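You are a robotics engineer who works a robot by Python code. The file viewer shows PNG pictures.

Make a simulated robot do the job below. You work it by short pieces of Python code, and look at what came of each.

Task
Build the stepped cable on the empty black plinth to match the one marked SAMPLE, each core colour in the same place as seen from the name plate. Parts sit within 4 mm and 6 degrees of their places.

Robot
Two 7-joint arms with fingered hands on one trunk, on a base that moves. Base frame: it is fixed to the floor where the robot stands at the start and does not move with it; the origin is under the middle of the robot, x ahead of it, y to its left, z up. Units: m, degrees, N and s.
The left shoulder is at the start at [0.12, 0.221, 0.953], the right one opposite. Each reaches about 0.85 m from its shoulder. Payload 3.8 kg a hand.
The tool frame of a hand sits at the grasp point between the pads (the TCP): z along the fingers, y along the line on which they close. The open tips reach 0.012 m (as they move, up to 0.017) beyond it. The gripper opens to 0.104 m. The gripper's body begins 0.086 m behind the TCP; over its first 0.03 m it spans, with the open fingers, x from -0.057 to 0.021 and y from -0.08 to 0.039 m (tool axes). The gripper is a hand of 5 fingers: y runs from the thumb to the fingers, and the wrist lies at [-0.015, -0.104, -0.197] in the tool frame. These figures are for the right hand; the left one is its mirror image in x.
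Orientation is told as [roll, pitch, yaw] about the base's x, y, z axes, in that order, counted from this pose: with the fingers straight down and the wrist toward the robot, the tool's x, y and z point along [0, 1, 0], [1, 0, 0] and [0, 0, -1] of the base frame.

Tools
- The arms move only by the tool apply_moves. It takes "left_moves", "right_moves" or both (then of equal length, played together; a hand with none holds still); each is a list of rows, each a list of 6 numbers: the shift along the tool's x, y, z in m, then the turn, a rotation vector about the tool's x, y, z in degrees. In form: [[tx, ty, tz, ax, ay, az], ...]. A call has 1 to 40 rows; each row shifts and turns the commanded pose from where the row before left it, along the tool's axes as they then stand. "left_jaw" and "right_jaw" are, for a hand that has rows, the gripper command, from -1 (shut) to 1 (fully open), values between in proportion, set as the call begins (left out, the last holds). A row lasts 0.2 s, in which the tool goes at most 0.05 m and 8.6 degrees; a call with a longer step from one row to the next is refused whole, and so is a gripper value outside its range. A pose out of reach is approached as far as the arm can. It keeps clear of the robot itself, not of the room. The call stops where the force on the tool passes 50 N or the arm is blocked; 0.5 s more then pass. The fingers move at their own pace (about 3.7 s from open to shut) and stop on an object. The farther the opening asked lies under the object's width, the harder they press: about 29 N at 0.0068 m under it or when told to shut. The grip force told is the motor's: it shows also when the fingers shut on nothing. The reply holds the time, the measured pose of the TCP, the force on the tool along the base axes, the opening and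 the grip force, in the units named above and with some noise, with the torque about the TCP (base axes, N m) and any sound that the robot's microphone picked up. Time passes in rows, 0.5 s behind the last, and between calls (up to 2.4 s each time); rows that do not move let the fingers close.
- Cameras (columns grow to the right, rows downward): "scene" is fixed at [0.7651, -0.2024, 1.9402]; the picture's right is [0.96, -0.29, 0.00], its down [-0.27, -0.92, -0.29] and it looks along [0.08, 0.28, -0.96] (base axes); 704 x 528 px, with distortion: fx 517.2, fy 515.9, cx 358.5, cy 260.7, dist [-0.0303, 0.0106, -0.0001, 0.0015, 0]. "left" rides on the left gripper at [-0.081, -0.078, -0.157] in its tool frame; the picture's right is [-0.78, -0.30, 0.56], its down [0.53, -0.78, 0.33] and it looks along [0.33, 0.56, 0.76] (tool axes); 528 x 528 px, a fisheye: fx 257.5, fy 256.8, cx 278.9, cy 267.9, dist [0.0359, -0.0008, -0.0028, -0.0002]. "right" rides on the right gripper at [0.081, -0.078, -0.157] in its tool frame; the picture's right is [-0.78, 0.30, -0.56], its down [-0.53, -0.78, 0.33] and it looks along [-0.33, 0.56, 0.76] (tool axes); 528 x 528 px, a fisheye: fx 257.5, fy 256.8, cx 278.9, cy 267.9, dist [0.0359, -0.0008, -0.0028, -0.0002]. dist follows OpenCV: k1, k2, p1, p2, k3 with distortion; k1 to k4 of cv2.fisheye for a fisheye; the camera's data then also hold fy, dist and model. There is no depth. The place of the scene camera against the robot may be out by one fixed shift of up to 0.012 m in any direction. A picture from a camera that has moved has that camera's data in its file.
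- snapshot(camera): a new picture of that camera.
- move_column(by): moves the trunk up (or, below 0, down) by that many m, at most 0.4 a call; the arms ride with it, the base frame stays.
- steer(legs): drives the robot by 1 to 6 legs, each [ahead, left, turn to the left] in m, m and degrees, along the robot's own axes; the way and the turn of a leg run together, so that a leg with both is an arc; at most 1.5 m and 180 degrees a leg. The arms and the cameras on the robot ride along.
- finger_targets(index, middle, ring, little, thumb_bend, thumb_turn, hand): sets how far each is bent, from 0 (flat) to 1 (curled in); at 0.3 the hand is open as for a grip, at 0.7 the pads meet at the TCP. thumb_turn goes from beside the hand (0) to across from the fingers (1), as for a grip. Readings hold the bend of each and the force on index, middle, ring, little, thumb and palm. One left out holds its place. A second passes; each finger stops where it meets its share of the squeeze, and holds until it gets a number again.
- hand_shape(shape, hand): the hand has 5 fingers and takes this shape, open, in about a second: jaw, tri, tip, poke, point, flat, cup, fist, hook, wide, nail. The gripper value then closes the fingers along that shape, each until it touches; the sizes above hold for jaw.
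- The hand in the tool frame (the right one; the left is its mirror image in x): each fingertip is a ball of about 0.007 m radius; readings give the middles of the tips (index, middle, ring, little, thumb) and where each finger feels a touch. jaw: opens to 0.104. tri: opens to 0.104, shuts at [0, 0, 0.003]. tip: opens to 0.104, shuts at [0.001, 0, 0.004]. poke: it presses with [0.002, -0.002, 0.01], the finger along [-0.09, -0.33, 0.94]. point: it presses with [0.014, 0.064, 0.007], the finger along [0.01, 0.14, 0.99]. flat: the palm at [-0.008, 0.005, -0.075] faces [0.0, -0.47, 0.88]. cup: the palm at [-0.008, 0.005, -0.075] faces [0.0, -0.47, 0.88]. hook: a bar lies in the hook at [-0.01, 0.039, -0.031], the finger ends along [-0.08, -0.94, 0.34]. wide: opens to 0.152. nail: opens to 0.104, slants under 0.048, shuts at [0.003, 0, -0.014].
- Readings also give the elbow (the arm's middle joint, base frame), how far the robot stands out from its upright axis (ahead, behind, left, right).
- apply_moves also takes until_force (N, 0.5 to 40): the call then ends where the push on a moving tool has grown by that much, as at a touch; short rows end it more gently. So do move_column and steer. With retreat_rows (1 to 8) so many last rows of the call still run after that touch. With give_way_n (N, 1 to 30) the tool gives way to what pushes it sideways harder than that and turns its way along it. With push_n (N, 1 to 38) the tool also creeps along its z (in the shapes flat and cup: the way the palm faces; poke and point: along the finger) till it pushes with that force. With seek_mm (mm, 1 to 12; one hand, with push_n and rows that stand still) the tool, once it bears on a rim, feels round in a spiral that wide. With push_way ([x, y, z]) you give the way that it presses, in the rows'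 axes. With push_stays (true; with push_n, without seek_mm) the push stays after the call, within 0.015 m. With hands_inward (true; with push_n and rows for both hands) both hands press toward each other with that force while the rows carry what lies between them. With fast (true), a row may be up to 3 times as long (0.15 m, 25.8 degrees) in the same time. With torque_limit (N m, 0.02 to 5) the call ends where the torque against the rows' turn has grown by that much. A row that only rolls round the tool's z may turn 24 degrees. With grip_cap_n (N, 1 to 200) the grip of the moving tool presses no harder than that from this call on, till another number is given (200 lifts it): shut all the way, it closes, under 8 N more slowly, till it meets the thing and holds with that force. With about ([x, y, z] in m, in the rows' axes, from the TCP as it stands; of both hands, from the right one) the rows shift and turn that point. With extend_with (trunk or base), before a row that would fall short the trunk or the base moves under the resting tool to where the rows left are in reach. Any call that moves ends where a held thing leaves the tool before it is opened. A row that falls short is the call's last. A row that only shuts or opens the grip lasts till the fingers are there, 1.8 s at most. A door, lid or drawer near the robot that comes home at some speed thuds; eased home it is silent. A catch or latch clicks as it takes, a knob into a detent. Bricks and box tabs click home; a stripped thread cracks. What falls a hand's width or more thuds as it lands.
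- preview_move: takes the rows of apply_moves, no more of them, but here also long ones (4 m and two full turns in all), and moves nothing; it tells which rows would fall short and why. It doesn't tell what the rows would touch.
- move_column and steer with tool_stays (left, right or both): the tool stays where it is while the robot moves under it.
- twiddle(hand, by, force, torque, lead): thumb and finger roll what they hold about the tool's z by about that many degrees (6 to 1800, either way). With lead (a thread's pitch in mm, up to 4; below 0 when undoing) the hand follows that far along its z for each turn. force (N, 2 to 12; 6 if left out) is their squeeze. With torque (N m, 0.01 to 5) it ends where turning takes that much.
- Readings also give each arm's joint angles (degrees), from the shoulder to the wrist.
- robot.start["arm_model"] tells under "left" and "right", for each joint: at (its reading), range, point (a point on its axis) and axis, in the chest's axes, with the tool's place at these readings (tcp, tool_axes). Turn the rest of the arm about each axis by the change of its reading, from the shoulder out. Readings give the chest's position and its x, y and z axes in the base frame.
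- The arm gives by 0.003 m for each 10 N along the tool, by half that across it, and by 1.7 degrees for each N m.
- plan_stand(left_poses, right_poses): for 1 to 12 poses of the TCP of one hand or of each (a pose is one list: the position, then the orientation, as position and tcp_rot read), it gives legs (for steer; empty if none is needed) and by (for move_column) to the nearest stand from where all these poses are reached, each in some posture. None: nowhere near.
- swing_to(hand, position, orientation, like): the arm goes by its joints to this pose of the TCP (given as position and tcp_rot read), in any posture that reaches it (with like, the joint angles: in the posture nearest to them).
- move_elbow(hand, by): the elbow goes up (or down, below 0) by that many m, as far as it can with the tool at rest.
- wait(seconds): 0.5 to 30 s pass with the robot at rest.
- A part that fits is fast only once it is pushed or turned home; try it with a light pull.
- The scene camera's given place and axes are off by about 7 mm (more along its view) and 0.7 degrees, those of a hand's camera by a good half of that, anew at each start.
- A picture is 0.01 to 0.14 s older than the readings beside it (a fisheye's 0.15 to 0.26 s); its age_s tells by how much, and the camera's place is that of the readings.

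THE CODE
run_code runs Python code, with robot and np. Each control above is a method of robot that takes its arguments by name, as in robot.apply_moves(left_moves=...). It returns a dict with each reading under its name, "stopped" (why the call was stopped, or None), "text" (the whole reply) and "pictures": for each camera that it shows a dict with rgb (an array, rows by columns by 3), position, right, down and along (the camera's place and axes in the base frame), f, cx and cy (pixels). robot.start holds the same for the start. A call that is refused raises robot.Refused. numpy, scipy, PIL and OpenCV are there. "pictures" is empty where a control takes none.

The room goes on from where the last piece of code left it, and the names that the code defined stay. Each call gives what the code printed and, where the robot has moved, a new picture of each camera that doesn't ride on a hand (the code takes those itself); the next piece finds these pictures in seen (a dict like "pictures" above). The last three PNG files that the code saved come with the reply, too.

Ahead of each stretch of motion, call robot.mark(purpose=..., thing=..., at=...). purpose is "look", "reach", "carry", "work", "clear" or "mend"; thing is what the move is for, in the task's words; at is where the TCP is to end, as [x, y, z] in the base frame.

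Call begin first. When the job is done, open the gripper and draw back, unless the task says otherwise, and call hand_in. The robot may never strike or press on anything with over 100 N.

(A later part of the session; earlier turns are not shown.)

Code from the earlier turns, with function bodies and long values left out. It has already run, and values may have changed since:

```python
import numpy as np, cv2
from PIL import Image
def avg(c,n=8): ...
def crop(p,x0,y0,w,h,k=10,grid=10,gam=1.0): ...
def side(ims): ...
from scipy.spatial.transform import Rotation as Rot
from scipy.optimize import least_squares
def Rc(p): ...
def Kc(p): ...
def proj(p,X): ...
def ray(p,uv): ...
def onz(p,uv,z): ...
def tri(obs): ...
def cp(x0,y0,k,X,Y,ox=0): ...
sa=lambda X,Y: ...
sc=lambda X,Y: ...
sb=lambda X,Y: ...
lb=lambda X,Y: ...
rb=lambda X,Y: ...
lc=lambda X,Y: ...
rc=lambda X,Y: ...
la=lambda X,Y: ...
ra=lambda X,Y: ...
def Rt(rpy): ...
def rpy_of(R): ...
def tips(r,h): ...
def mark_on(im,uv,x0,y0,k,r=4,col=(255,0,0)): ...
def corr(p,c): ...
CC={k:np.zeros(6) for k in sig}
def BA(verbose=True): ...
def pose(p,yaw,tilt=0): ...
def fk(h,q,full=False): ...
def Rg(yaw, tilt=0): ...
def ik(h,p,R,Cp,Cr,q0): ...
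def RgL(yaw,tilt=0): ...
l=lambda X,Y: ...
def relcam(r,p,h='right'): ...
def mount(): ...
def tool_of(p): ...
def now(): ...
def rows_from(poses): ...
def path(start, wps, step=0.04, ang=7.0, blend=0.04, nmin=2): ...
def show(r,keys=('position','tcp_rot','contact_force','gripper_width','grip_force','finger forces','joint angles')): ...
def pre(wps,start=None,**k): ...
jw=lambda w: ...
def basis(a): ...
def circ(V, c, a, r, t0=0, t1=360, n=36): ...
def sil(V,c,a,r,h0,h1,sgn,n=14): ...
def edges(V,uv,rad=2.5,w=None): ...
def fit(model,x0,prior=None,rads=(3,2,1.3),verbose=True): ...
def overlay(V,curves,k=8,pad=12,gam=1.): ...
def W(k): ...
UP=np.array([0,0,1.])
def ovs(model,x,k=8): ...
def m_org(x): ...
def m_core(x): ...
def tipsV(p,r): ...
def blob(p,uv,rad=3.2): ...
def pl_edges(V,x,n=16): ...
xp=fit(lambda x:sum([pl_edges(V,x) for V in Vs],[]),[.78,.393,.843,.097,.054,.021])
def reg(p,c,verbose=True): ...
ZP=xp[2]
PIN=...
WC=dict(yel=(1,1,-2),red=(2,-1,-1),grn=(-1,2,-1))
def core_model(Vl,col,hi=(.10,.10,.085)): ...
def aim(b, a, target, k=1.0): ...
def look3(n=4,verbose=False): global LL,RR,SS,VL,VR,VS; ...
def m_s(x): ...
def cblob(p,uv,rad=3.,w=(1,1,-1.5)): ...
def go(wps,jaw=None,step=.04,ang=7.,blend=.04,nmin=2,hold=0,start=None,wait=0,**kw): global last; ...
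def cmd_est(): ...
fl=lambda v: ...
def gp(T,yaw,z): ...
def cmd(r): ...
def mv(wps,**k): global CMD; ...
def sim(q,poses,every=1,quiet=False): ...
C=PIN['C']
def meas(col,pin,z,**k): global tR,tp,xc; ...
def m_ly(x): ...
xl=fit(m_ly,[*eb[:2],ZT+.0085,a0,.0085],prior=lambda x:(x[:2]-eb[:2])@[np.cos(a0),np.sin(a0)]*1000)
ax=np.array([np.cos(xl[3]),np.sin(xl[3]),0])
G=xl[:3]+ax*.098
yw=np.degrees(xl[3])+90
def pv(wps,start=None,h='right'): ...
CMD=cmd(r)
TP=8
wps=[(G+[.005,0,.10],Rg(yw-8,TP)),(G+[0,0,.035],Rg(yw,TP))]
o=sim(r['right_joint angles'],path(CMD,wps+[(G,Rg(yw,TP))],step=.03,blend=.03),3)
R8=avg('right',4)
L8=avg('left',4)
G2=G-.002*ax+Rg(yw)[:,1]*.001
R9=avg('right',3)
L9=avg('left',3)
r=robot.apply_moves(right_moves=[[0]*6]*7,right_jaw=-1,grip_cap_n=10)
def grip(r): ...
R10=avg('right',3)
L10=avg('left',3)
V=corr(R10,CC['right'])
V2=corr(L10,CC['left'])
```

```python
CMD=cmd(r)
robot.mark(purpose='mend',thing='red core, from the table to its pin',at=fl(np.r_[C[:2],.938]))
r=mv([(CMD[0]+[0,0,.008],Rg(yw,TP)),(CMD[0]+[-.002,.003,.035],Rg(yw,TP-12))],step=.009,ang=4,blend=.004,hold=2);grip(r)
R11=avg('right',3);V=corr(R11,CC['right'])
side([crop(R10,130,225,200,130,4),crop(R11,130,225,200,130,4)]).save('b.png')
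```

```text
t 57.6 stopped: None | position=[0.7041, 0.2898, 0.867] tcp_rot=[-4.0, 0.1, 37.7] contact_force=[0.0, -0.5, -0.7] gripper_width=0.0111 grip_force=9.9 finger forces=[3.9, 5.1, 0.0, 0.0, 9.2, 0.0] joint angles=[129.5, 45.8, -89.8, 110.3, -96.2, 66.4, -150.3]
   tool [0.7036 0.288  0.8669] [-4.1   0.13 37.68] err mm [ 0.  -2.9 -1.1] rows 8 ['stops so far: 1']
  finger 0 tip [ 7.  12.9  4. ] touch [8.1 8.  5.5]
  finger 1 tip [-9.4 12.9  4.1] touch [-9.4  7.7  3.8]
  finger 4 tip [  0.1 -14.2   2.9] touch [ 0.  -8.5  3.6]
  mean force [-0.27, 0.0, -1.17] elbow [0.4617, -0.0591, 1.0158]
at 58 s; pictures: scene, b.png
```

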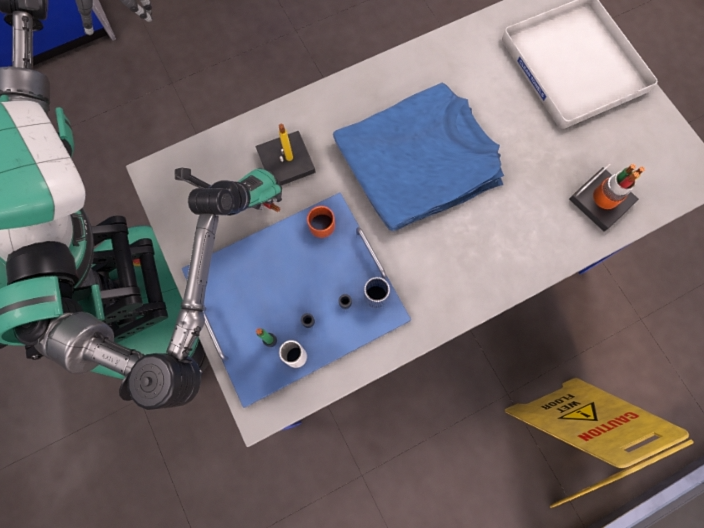

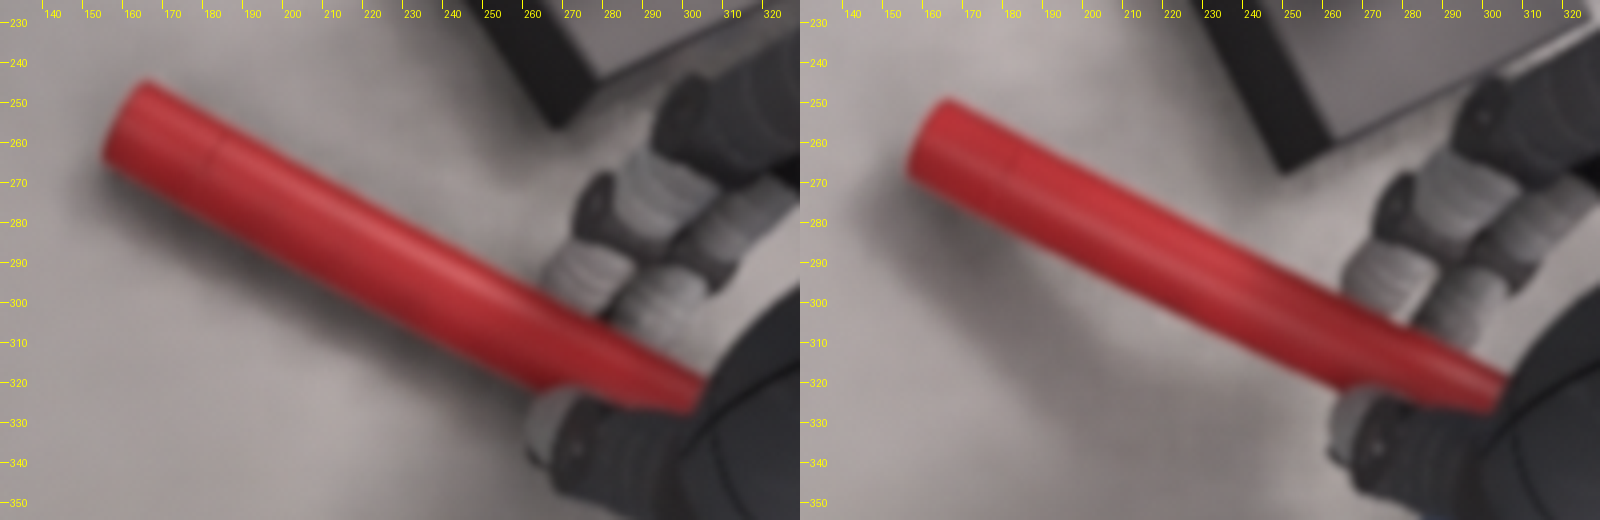

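```python
Rpl=Rg(75,-79)
foot=np.array([.096*np.cos(np.radians(11)),0,.004+.096*np.sin(np.radians(11))])
wps=[([.712,.335,.965],Rg(56,-58)),(np.r_[C[:2]+[-.019,.001],.974],Rpl)]
ps=path(CMD,wps,step=.02,ang=6,blend=.03)
for p,R in ps[::2]:print(np.round(p+R@foot,3),np.round(p+R@mount()[0],3))
o=sim(r['right_joint angles'],ps,4)
t=robot.preview_move(right_moves=rows_from(ps))['text'];print(t)
assert t.startswith('every row') and min((p+R@foot)[2] for p,R in ps)>.834 and min((p+R@mount()[0])[2] for p,R in ps)>.88
r=mv(wps,step=.02,ang=6,blend=.03,hold=3);grip(r)
RR=avg('right',4);LL=avg('left',4);SS=avg('scene',4)
Image.fromarray(RR['rgb']).resize((1056,1056),Image.LANCZOS).save('a.png')
side([crop(LL,370,40,158,200,4,gam=.8),crop(SS,200,100,130,100,7,gam=.8)]).save('b.png')
```

```text
[0.647 0.364 0.839] [0.586 0.316 1.018]
[0.648 0.365 0.84 ] [0.577 0.326 1.018]
[0.652 0.364 0.844] [0.558 0.343 1.013]
[0.659 0.362 0.849] [0.543 0.356 1.006]
[0.668 0.359 0.856] [0.532 0.365 0.996]
[0.68  0.355 0.866] [0.525 0.369 0.984]
[0.7   0.359 0.873] [0.53  0.367 0.967]
[0.728 0.372 0.874] [0.546 0.362 0.945]
[0.752 0.385 0.877] [0.566 0.358 0.927]
0 [0.704 0.291 0.868] [-4.  0. 38.] [ 130.   46.  -90.  110.  -96.   66. -150.] elb [ 0.462 -0.058  1.016] wr [0.65  0.244 1.022]
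4 [0.706 0.304 0.897] [-20.  -2.  43.] [ 135.   40.  -91.  113. -105.   71. -152.] elb [ 0.47  -0.037  1.042] wr [0.624 0.28  1.044]
8 [0.709 0.322 0.936] [-42.  -2.  51.] [ 142.   34.  -94.  116. -117.   75. -156.] elb [ 0.474 -0.007  1.074] wr [0.591 0.321 1.058]
12 [0.721 0.346 0.966] [-62.  -1.  60.] [ 145.   29.  -98.  119. -131.   74. -161.] elb [0.475 0.013 1.092] wr [0.573 0.348 1.051]
16 [0.75  0.385 0.973] [-78.  -0.  74.] [ 143.   29. -104.  119. -151.   62. -165.] elb [0.483 0.016 1.081] wr [0.589 0.357 1.02 ]
17 [0.753 0.388 0.974] [-79.   0.  75.] [ 143.   29. -104.  119. -153.   61. -165.] elb [0.484 0.016 1.079] wr [0.591 0.357 1.018]
every row is in reach
right fingertips at the last pose, as now bent (base frame): [[0.758, 0.4, 0.965], [0.761, 0.399, 0.982], [0.694, 0.398, 1.011], [0.692, 0.399, 1.023], [0.752, 0.373, 0.973]]
t 61.7 stopped: None | position=[0.7534, 0.388, 0.9734] tcp_rot=[-79.0, -0.1, 75.2] contact_force=[0.2, -0.1, -1.7] gripper_width=0.0108 grip_force=10.2 finger forces=[4.7, 4.3, 0.1, 0.0, 9.4, 0.0] joint angles=[146.1, 27.7, -107.8, 118.8, -152.7, 59.8, -161.9]
   tool [0.753  0.3865 0.9711] [-79.    -0.17  75.09] err mm [ 0.5 -1.3 -2.9] rows 20 ['stops so far: 1']
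  finger 0 tip [ 7.8 12.2  4.2] touch [8.1 7.3 4.5]
  finger 1 tip [-9.4 12.9  4.1] touch [-9.   8.1  4.4]
  finger 4 tip [ -1.6 -13.9   2.6] touch [-1.2 -9.   3.4]
  mean force [-0.49, 0.15, -0.8] elbow [0.4789, 0.0204, 1.093]
at 62 s; pictures: scene, a.png, b.png
```

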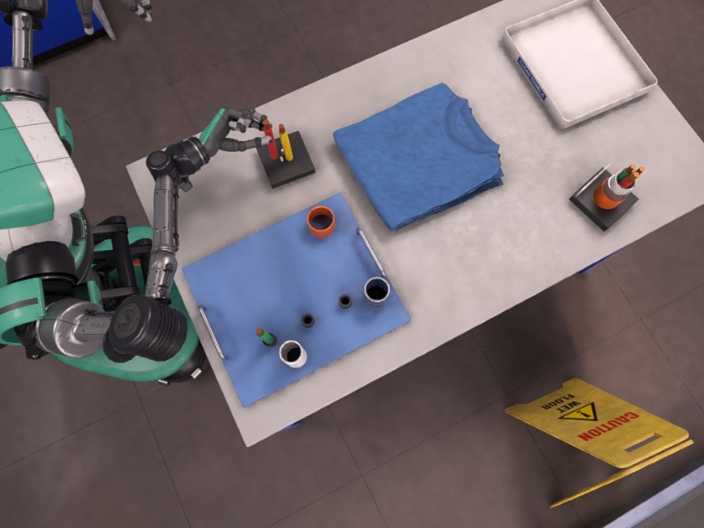

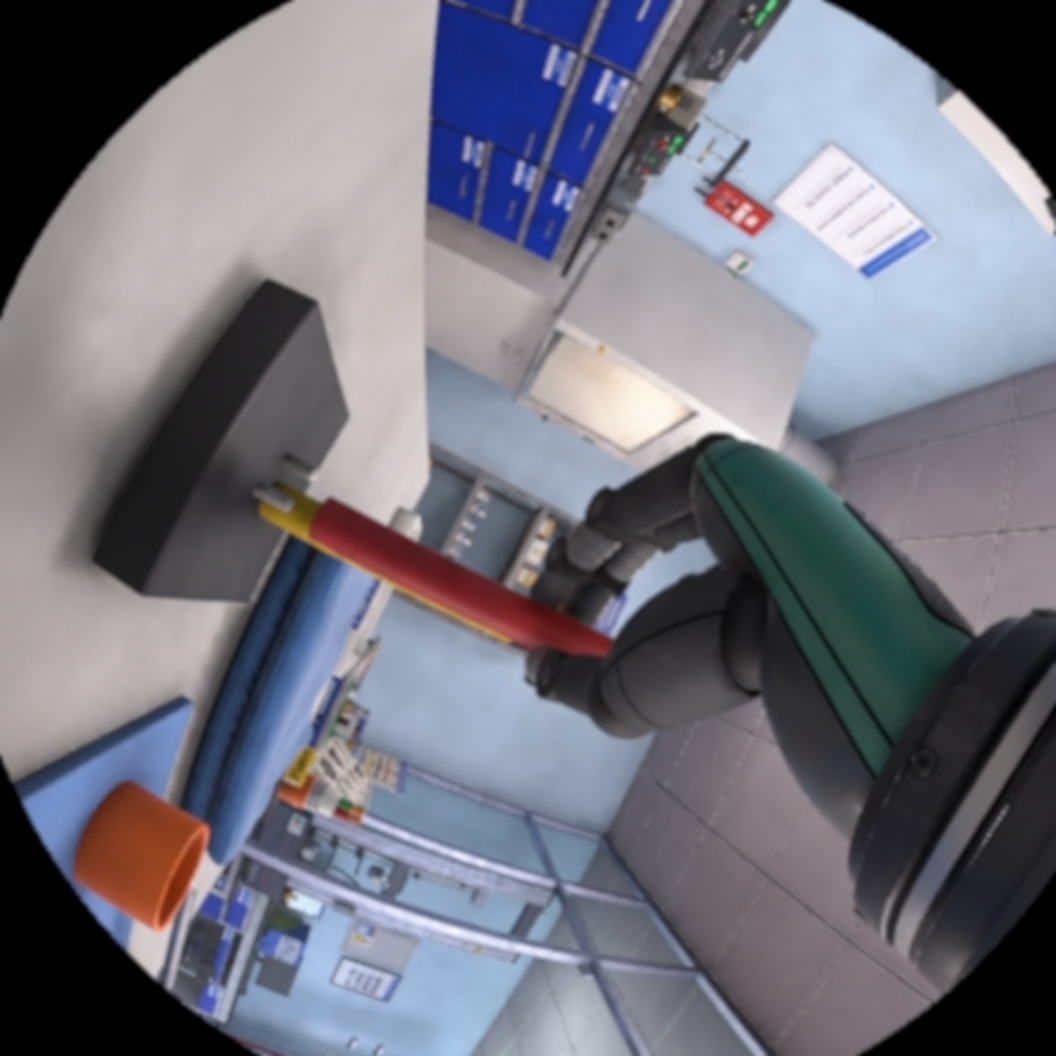

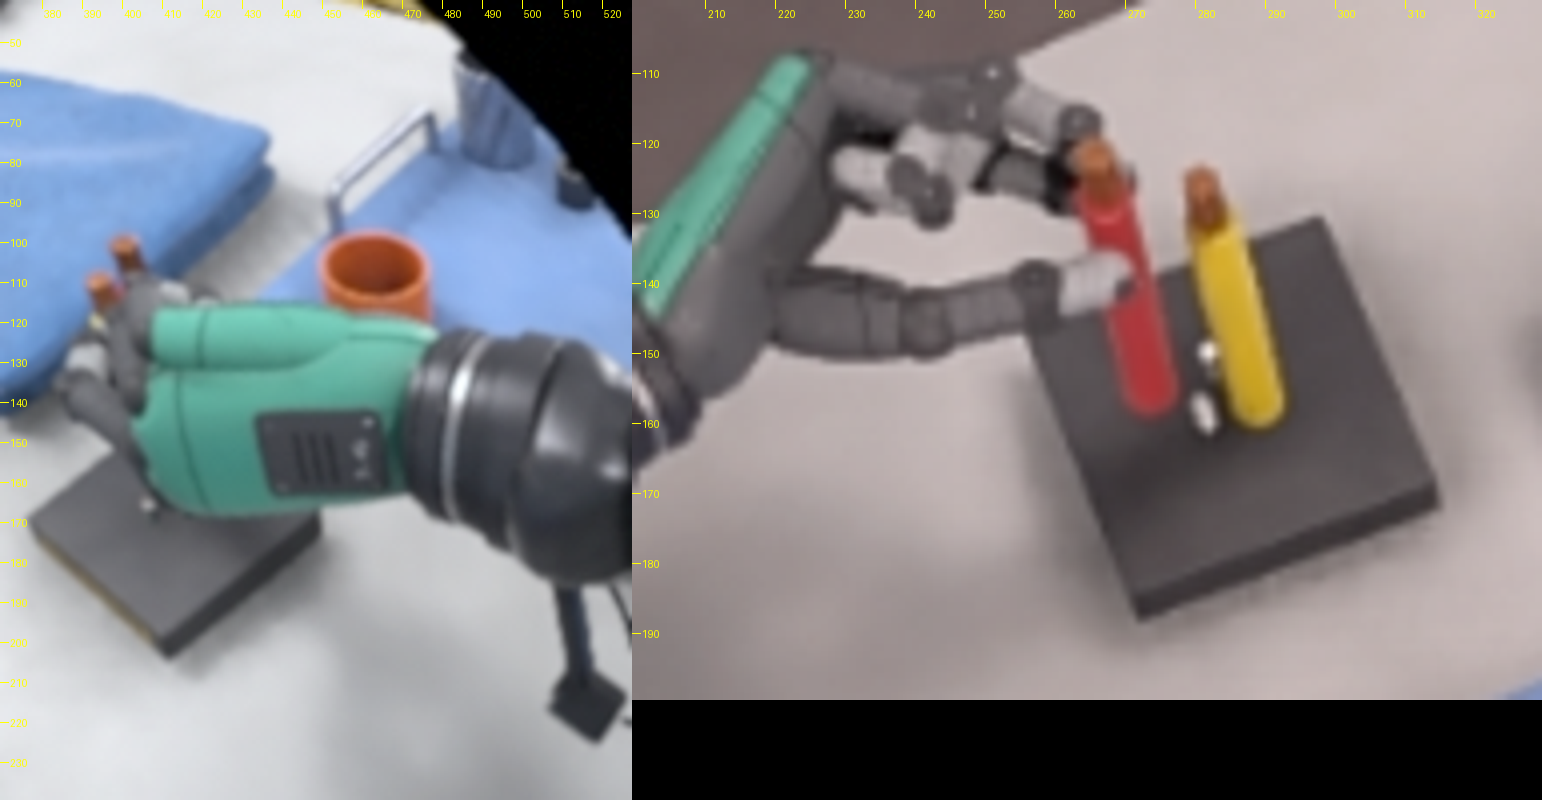

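```python
WC['red']=(1,-1.2,.2)
def reg(p,c,verbose=True,rads=(4,2.5,1.5)):
    V=corr(p,CC[c]);f=lambda x:corr(V,x)
    x=fit(lambda x:pl_edges(f(x),xp,24),np.zeros(6),prior=lambda x:x/np.r_[[.0015]*3,[.002]*3]*.5,rads=rads,verbose=verbose)
    return f(x)
VR,VS=reg(RR,'right'),reg(SS,'scene');tp,tR=tool_of(RR)
m=core_model([VR,VS],'red',(.075,.06))
xc=fit(m,[*(tp+tR@foot),0,0,.0084,.0084],rads=(5,3,2,1.3));ovs(m,xc,7).save('a.png')
print('bottom - pin',(xc[:3]-C)*1000,'tilt',np.degrees(xc[3:5]),'in tool',tR.T@(xc[:3]-tp))
print('tilt from grasp point',np.degrees((tp+tR@[0,-.0008,.004]-xc[:3])[:2]/.096))
cur=[]
for k in 'AC':
    b=np.r_[PIN[k][:2],ZP];cur+=[sil(VR,b,UP,.0037,0,.018,s,7) for s in(1,-1)]+[circ(VR,b+[0,0,.018],UP,.0037,n=12)]
b=np.r_[PIN['B'][:2],ZP];cur+=[sil(VR,b,UP,.0083,0,.03,s,9) for s in(1,-1)]+[circ(VR,b,UP,.0083,-90,90,n=12)]
side([overlay(VR,cur,14,gam=.7),overlay(VR,[e[1] for e in pl_edges(VR,xp)],4)]).save('b.png')
```

```text
fit [-0.0018  0.0013 -0.0028 -0.0112  0.0027  0.0312] med res 0.19 n 72
fit [ 0.0001  0.     -0.0003 -0.0001 -0.      0.    ] med res 0.09 n 94
fit [ 0.7571  0.3833  0.8736  0.0189 -0.0284  0.0084  0.008 ] med res 0.13 n 113
bottom - pin [-14.4457  -3.4285  13.6934] tilt [ 1.0814 -1.6245] in tool [ 0.0948 -0.0023  0.0232]
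tilt from grasp point [-0.256   0.7921]
at 62 s; pictures: a.png, b.png
```

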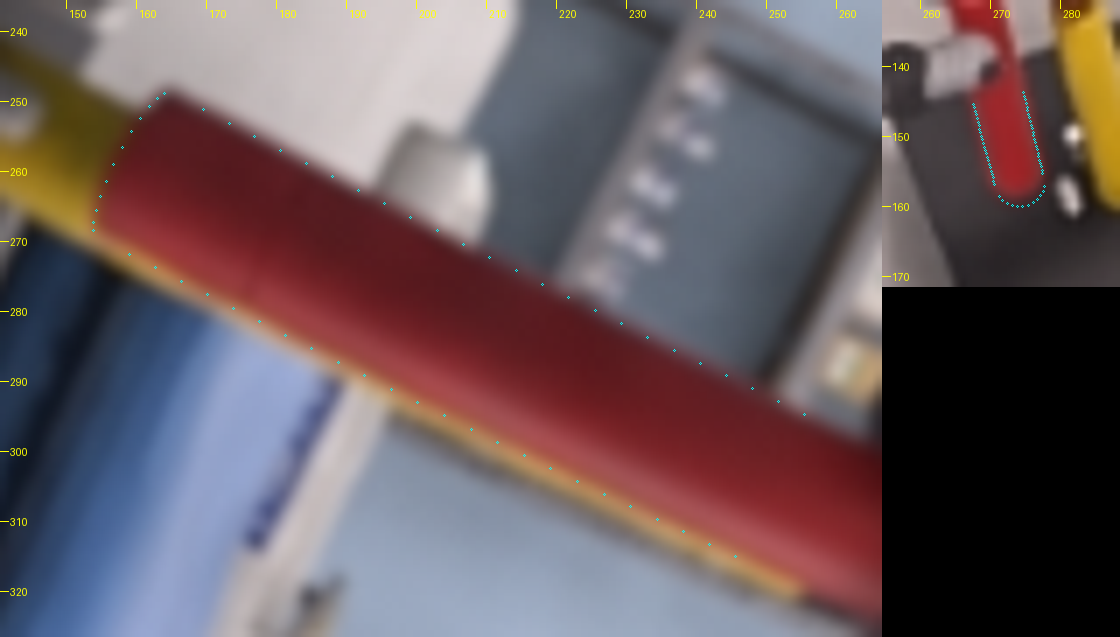

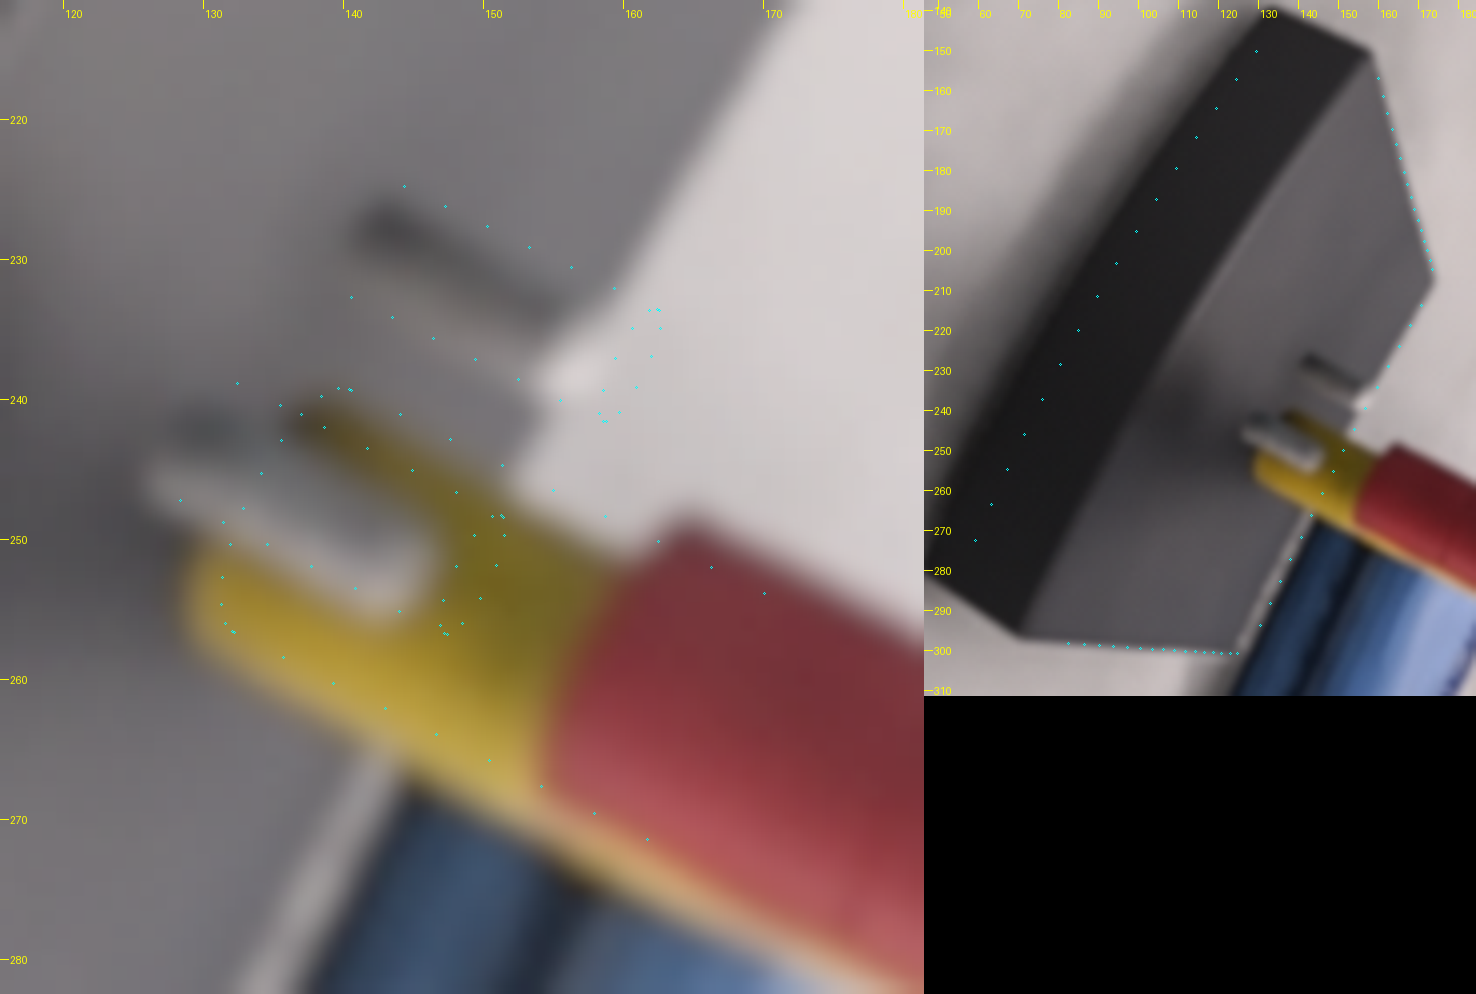

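```python
def corner(sx,sy,top=1):
    return np.r_[xp[:2],ZP-(0 if top else xp[5])]+Rot.from_euler('z',xp[3]).apply([sx*xp[4],sy*xp[4],0])
V0=corr(RR,CC['right'])
Xc=np.array([corner(-1,1),corner(1,1),corner(1,-1),corner(-1,-1),corner(-1,1,0),corner(-1,-1,0)]);Uc=np.array([(157.7,149.3),(174,207.5),(125,300.7),(69.5,297),(133.5,138.7),(46,279.5)])
print(proj(V0,Xc)-Uc)
sg=np.r_[[.003]*3,[.003]*3]
x0=least_squares(lambda x:np.r_[(proj(corr(V0,x),Xc)-Uc).ravel(),x/sg*.5],np.zeros(6),x_scale=.001).x;print(x0,Rc(V0)@x0[:3])
def reg2(p,c,x0):
    V=corr(p,CC[c]);f=lambda x:corr(V,x)
    def mm(x):
        v=f(x);return pl_edges(v,xp,24)+[(v,np.linspace(corner(-1,.85),corner(-1,-.85),24),(1,1,1))]
    x=fit(mm,x0,prior=lambda x:x/sg*.5,rads=(2.5,1.5));return f(x),x
VR,xr=reg2(RR,'right',x0)
def side_meas(b0):
    global xc,tp,tR
    tp,tR=tool_of(RR)
    m=core_model([VR,VS],'red',(.075,.06))
    xc=fit(m,[*b0,0,0,.0084,.0084],rads=(6,3,2,1.3));ovs(m,xc,7).save('a.png')
    print('bottom - pin',(xc[:3]-C)*1000,'tilt',np.degrees(xc[3:5]),'in tool',tR.T@(xc[:3]-tp))
    cur=[]
    for k in 'AC':
        b=np.r_[PIN[k][:2],ZP];cur+=[sil(VR,b,UP,.0035,0,.018,s,7) for s in(1,-1)]+[circ(VR,b+[0,0,.018],UP,.0035,n=12)]
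    b=np.r_[PIN['B'][:2],ZP];cur+=[sil(VR,b,UP,.0083,0,.03,s,9) for s in(1,-1)]+[circ(VR,b,UP,.0083,-90,90,n=12)]
    side([overlay(VR,cur,14,gam=.7),overlay(VS,[sil(VS,b,UP,.0083,0,.1,s,19) for s in(1,-1)]+[np.array([PIN['A'],PIN['C']])],14)]).save('b.png')
side_meas(C+[-.016,0,.015])
```

```text
[[ 1.2557  1.236 ]
 [ 0.7532  0.3694]
 [-0.8419 -0.2647]
 [ 2.2468 -0.5076]
 [ 3.3919  1.6359]
 [ 3.8885  2.0619]]
[ 0.001   0.0008  0.0026  0.0012 -0.0045  0.0022] [0.0023 0.0006 0.0017]
fit [-0.0006 -0.0007  0.0017 -0.0001  0.0012 -0.0022] med res 0.12 n 97
fit [0.7571 0.3854 0.8753 0.0258 0.009  0.0083 0.0081] med res 0.11 n 120
bottom - pin [-14.4548  -1.3717  15.4408] tilt [1.4807 0.5151] in tool [ 0.0932 -0.0003  0.0223]
at 62 s; pictures: a.png, b.png
```

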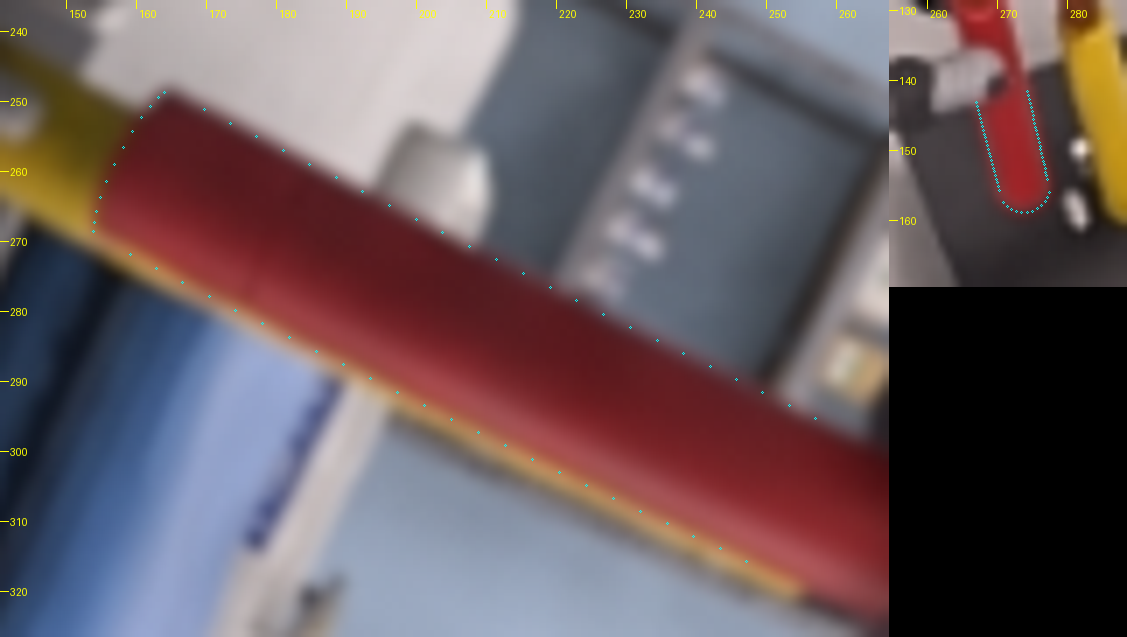

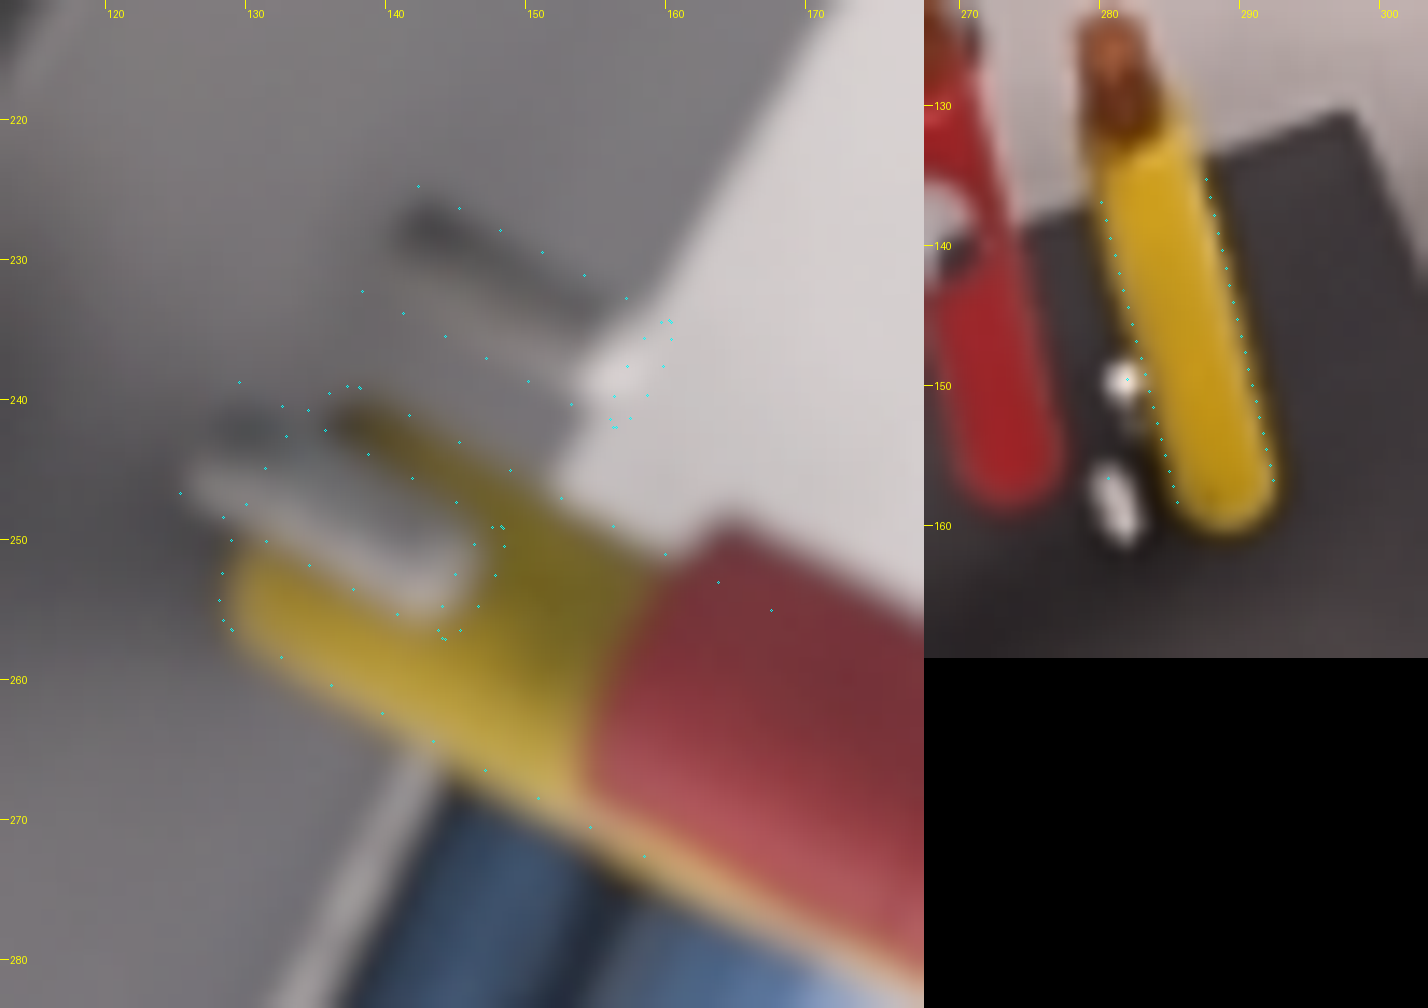

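```python
top=onz(VS,cp(200,100,7,1096,154,632),xc[2]+.142);ty=onz(VS,cp(200,100,7,1200,183,632),ZP+.142)
tl=(top-xc[:3])[:2]/.142;print(np.degrees(tl),(ty-PIN['B'])*1000)
tilt=np.array([(tl[0]+xc[3])/2,xc[4]]);assert np.abs(np.degrees(tilt)).max()<3
CMD=cmd(r)
w=aim(xc[:3],tilt,C+[-.0005,0,.003]);print(w[0],rpy_of(w[1]))
t=robot.preview_move(right_moves=rows_from(path(CMD,[w,(w[0]-[0,0,.026],w[1])],step=.01)))['text'];print(t)
assert t.startswith('every row')
r=mv([w],step=.008,ang=3,hold=3);grip(r)
RR=avg('right',4);SS=avg('scene',6);VR,xr=reg2(RR,'right',xr);VS=reg(SS,'scene')
side_meas(C+[0,0,.003])
```

```text
[1.599  0.7629] [ -1.4851   1.2491 124.    ]
[0.7636 0.3884 0.9609] [-80.3136  -0.9053  74.945 ]
every row is in reach
right fingertips at the last pose, as now bent (base frame): [[0.77, 0.399, 0.927], [0.772, 0.399, 0.944], [0.705, 0.399, 0.971], [0.702, 0.399, 0.983], [0.763, 0.374, 0.935]]
t 64.0 stopped: None | position=[0.7645, 0.3886, 0.9608] tcp_rot=[-80.3, -0.7, 75.1] contact_force=[-0.6, 0.1, -1.2] gripper_width=0.0108 grip_force=10.0 finger forces=[5.1, 4.5, 0.0, 0.0, 9.8, 0.0] joint angles=[147.5, 25.9, -112.1, 117.4, -156.7, 58.3, -157.0]
   tool [0.764  0.3873 0.9591] [-80.19  -0.74  75.16] err mm [ 0.4 -1.1 -1.8] rows 8 ['stops so far: 1']
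  finger 0 tip [ 8.8 12.5  4.3] touch [6.9 7.2 5.1]
  finger 1 tip [-9.4 12.9  4.1] touch [-8.5  7.6  3.3]
  finger 4 tip [  0.2 -14.8   3.1] touch [ 0.2 -8.6  4.4]
  mean force [0.21, -0.02, -1.12] elbow [0.4794, 0.029, 1.1007]
fit [-0.002  -0.0006  0.0025 -0.001  -0.0019  0.0032] med res 0.17 n 98
fit [ 0.     -0.0001  0.0001 -0.0002  0.0001 -0.0003] med res 0.1 n 93
fit [ 0.7715  0.3881  0.8615 -0.0036 -0.019   0.0081  0.0079] med res 0.18 n 120
bottom - pin [-0.0541  1.3101  1.5683] tilt [-0.2077 -1.0862] in tool [0.0951 0.0014 0.0236]
at 64 s; pictures: scene, a.png, b.png
```

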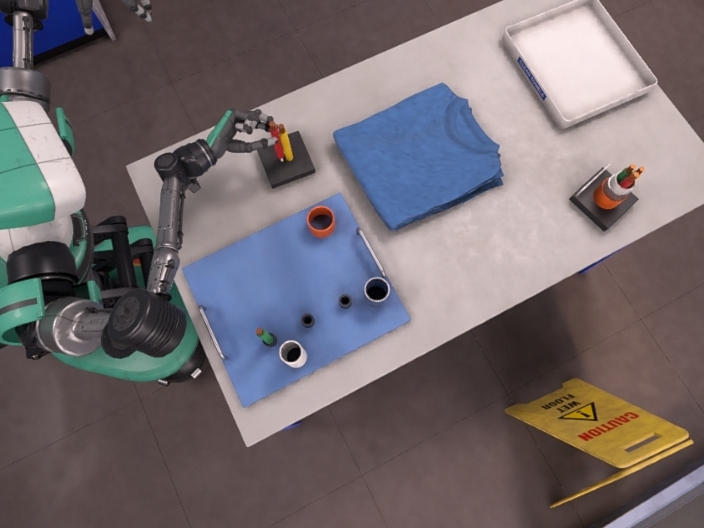

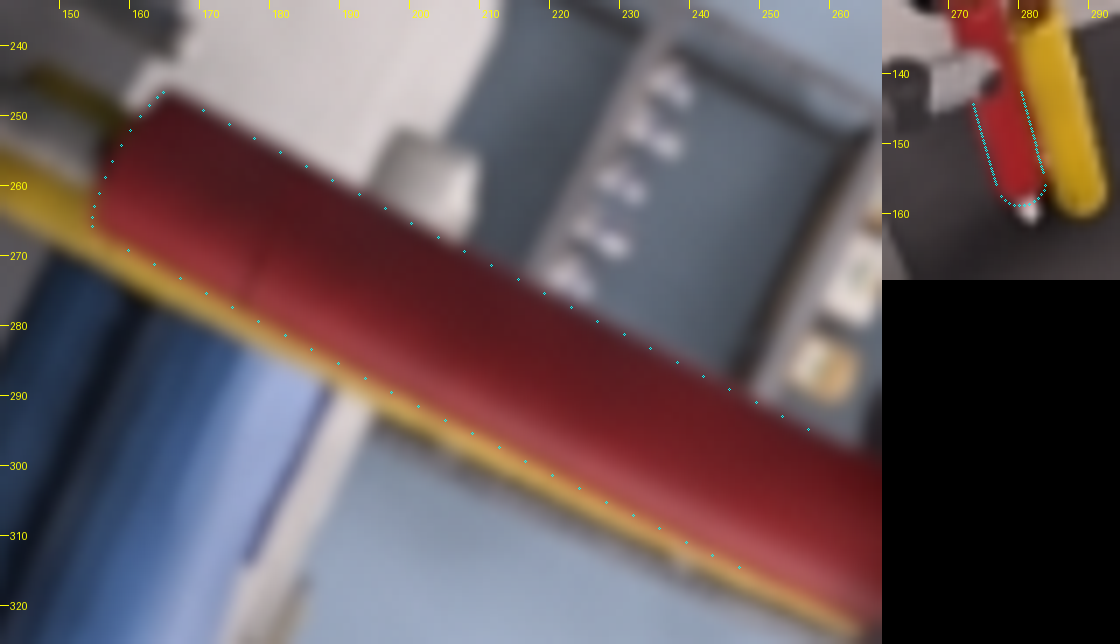

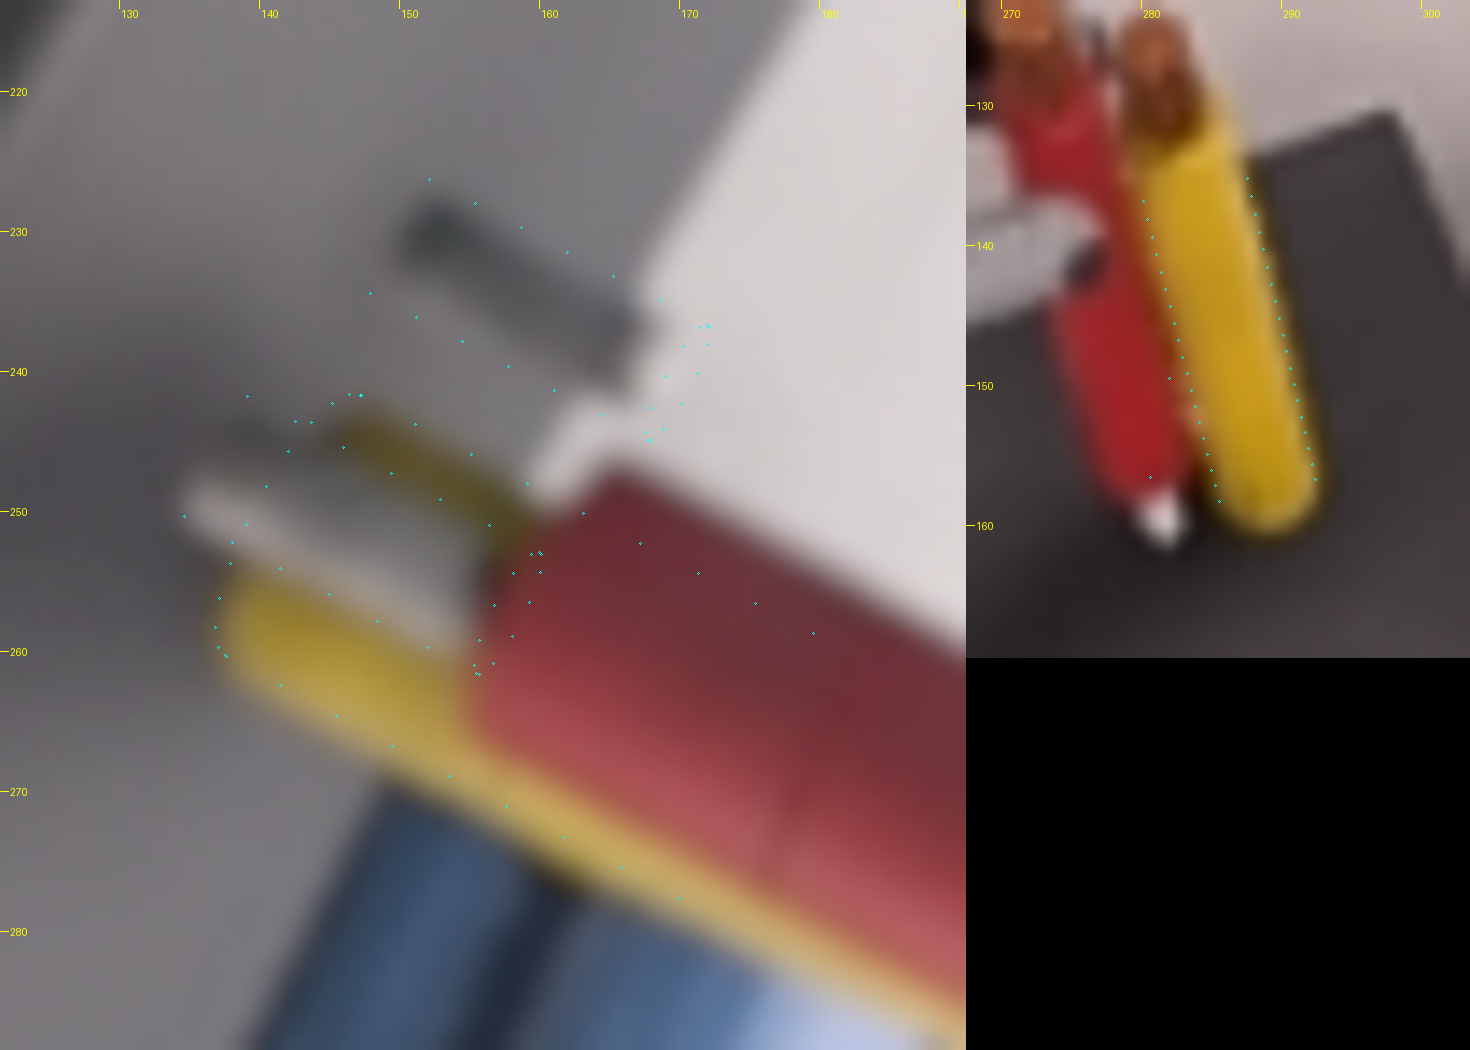

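```python
w=aim(xc[:3],[0,-.016],C+[-.0001,-.0003,.001]);print(w[0],rpy_of(w[1]))
r=mv([w],step=.005,ang=3,hold=2);grip(r)
RR=avg('right',4);SS=avg('scene',6);VR,xr=reg2(RR,'right',xr);VS=reg(SS,'scene')
side_meas(C+[0,0,.001])
```

```text
[0.7635 0.3884 0.9603] [-80.5516  -0.0201  74.9469]
t 64.9 stopped: None | position=[0.7639, 0.3879, 0.9603] tcp_rot=[-80.5, -0.1, 75.1] contact_force=[-0.1, -0.4, -2.2] gripper_width=0.0108 grip_force=10.4 finger forces=[5.1, 4.6, 0.2, 0.0, 9.8, 0.0] joint angles=[147.6, 25.8, -112.4, 117.7, -156.8, 58.5, -157.3]
   tool [0.7638 0.3864 0.9594] [-80.61  -0.09  75.16] err mm [ 0.3 -2.  -0.9] rows 4 ['stops so far: 1']
  finger 0 tip [ 8.8 12.5  4.3] touch [8.  7.8 4.7]
  finger 1 tip [-9.4 12.9  4.1] touch [-8.6  8.2  4.4]
  finger 4 tip [  0.2 -14.8   3.1] touch [-0.1 -9.   4. ]
  mean force [-0.51, 0.01, -0.91] elbow [0.4794, 0.029, 1.1007]
fit [-0.0011 -0.0017  0.002  -0.0013 -0.0005  0.0015] med res 0.16 n 97
fit [ 0.     -0.0002  0.0002 -0.0002  0.0001 -0.0003] med res 0.1 n 94
fit [ 0.7712  0.387   0.8621 -0.0082 -0.0054  0.0082  0.008 ] med res 0.11 n 120
bottom - pin [-0.2779  0.1846  2.176 ] tilt [-0.4693 -0.3078] in tool [0.0949 0.0023 0.0228]
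at 65 s; pictures: scene, a.png, b.png
```

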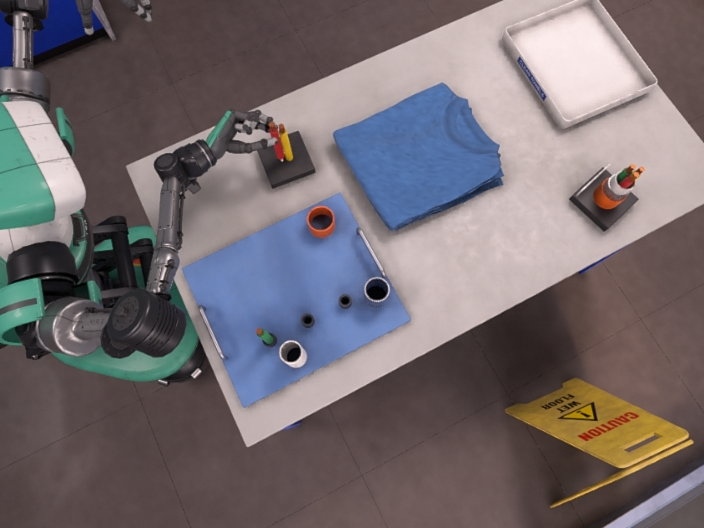

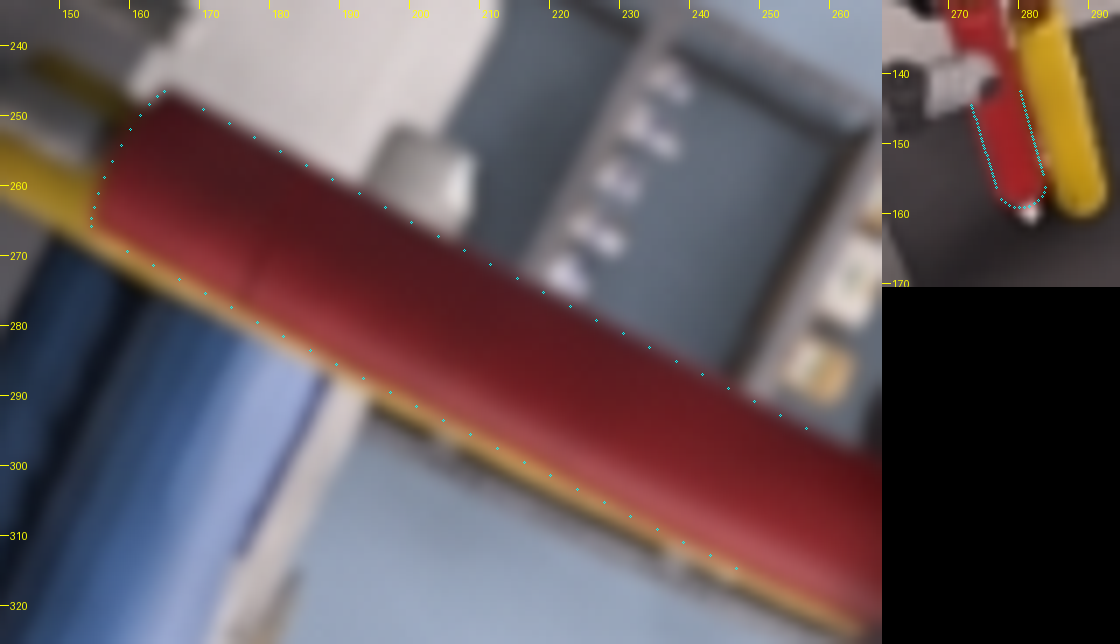

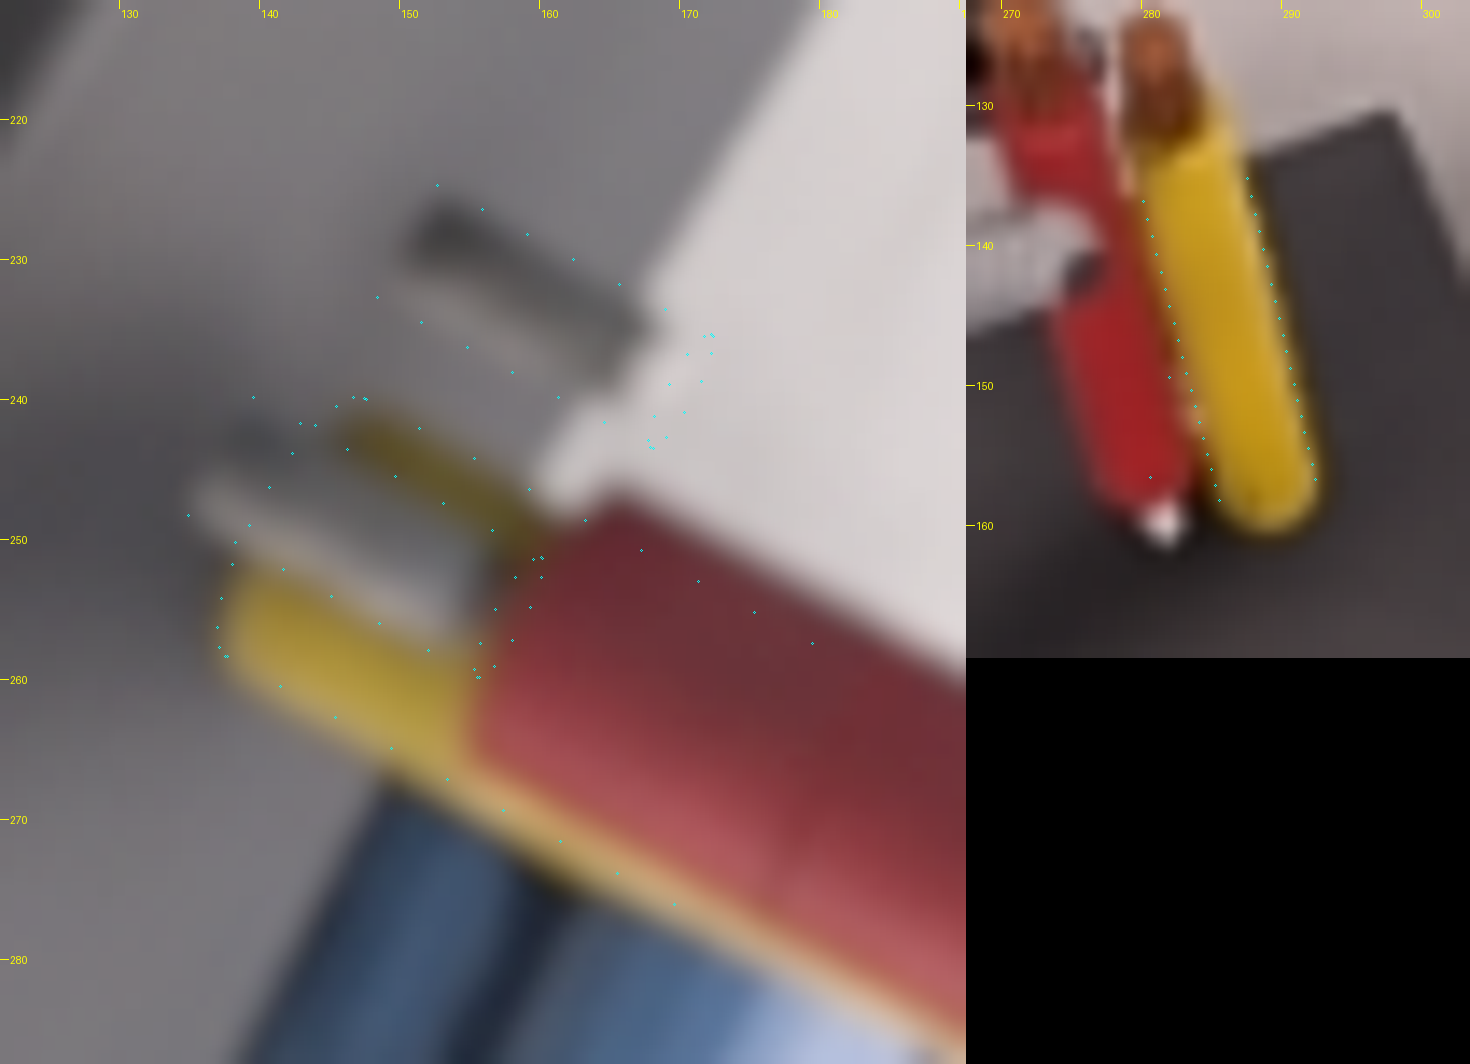

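```python
z0=tp[2]
r=mv([(CMD[0]+[0,-.0003,-.0235],CMD[1])],step=.0025,until_force=2);grip(r)
RR=avg('right',4);SS=avg('scene',6);VR,xr=reg2(RR,'right',xr);VS=reg(SS,'scene')
dz=z0-tool_of(RR)[0][2];print('travel',dz)
side_meas(C+[0,0,.002-dz])
```

```text
t 67.8 stopped: stopped in row 12 (right hand): the force on the tool changed by as much as was asked; the commanded pose now lies on the row's line, as far along as the tool got | position=[0.7645, 0.3869, 0.9415] tcp_rot=[-80.5, -0.1, 75.1] contact_force=[-0.6, 0.2, -0.9] gripper_width=0.0108 grip_force=10.2 finger forces=[5.0, 4.7, 0.0, 0.1, 9.7, 0.1] joint angles=[145.5, 25.5, -113.5, 118.3, -160.2, 59.8, -155.5]
   tool [0.7637 0.3871 0.941 ] [-80.62  -0.13  75.09] err mm [ 0.2 -1.   4.1] rows 12 ['stops so far: 1']
  finger 0 tip [ 8.2 11.8  3.9] touch [8.1 7.5 4.7]
  finger 1 tip [-9.4 12.9  4.1] touch [-9.2  7.5  4.2]
  finger 4 tip [  0.2 -14.8   3.1] touch [ 0.1 -8.8  4. ]
  mean force None elbow [0.4855, 0.0284, 1.0883]
fit [-0.0025 -0.0003  0.0009 -0.0004  0.0004  0.0068] med res 0.09 n 93
fit [ 0.0001 -0.     -0.0001 -0.0001  0.      0.0001] med res 0.09 n 97
travel 0.018460294202531702
fit [ 0.7712  0.3859  0.8428 -0.0068 -0.005   0.0083  0.008 ] med res 0.19 n 120
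bottom - pin [ -0.3354  -0.8847 -17.0704] tilt [-0.3886 -0.2839] in tool [0.0956 0.0005 0.0235]
at 68 s; pictures: scene, a.png, b.png
```

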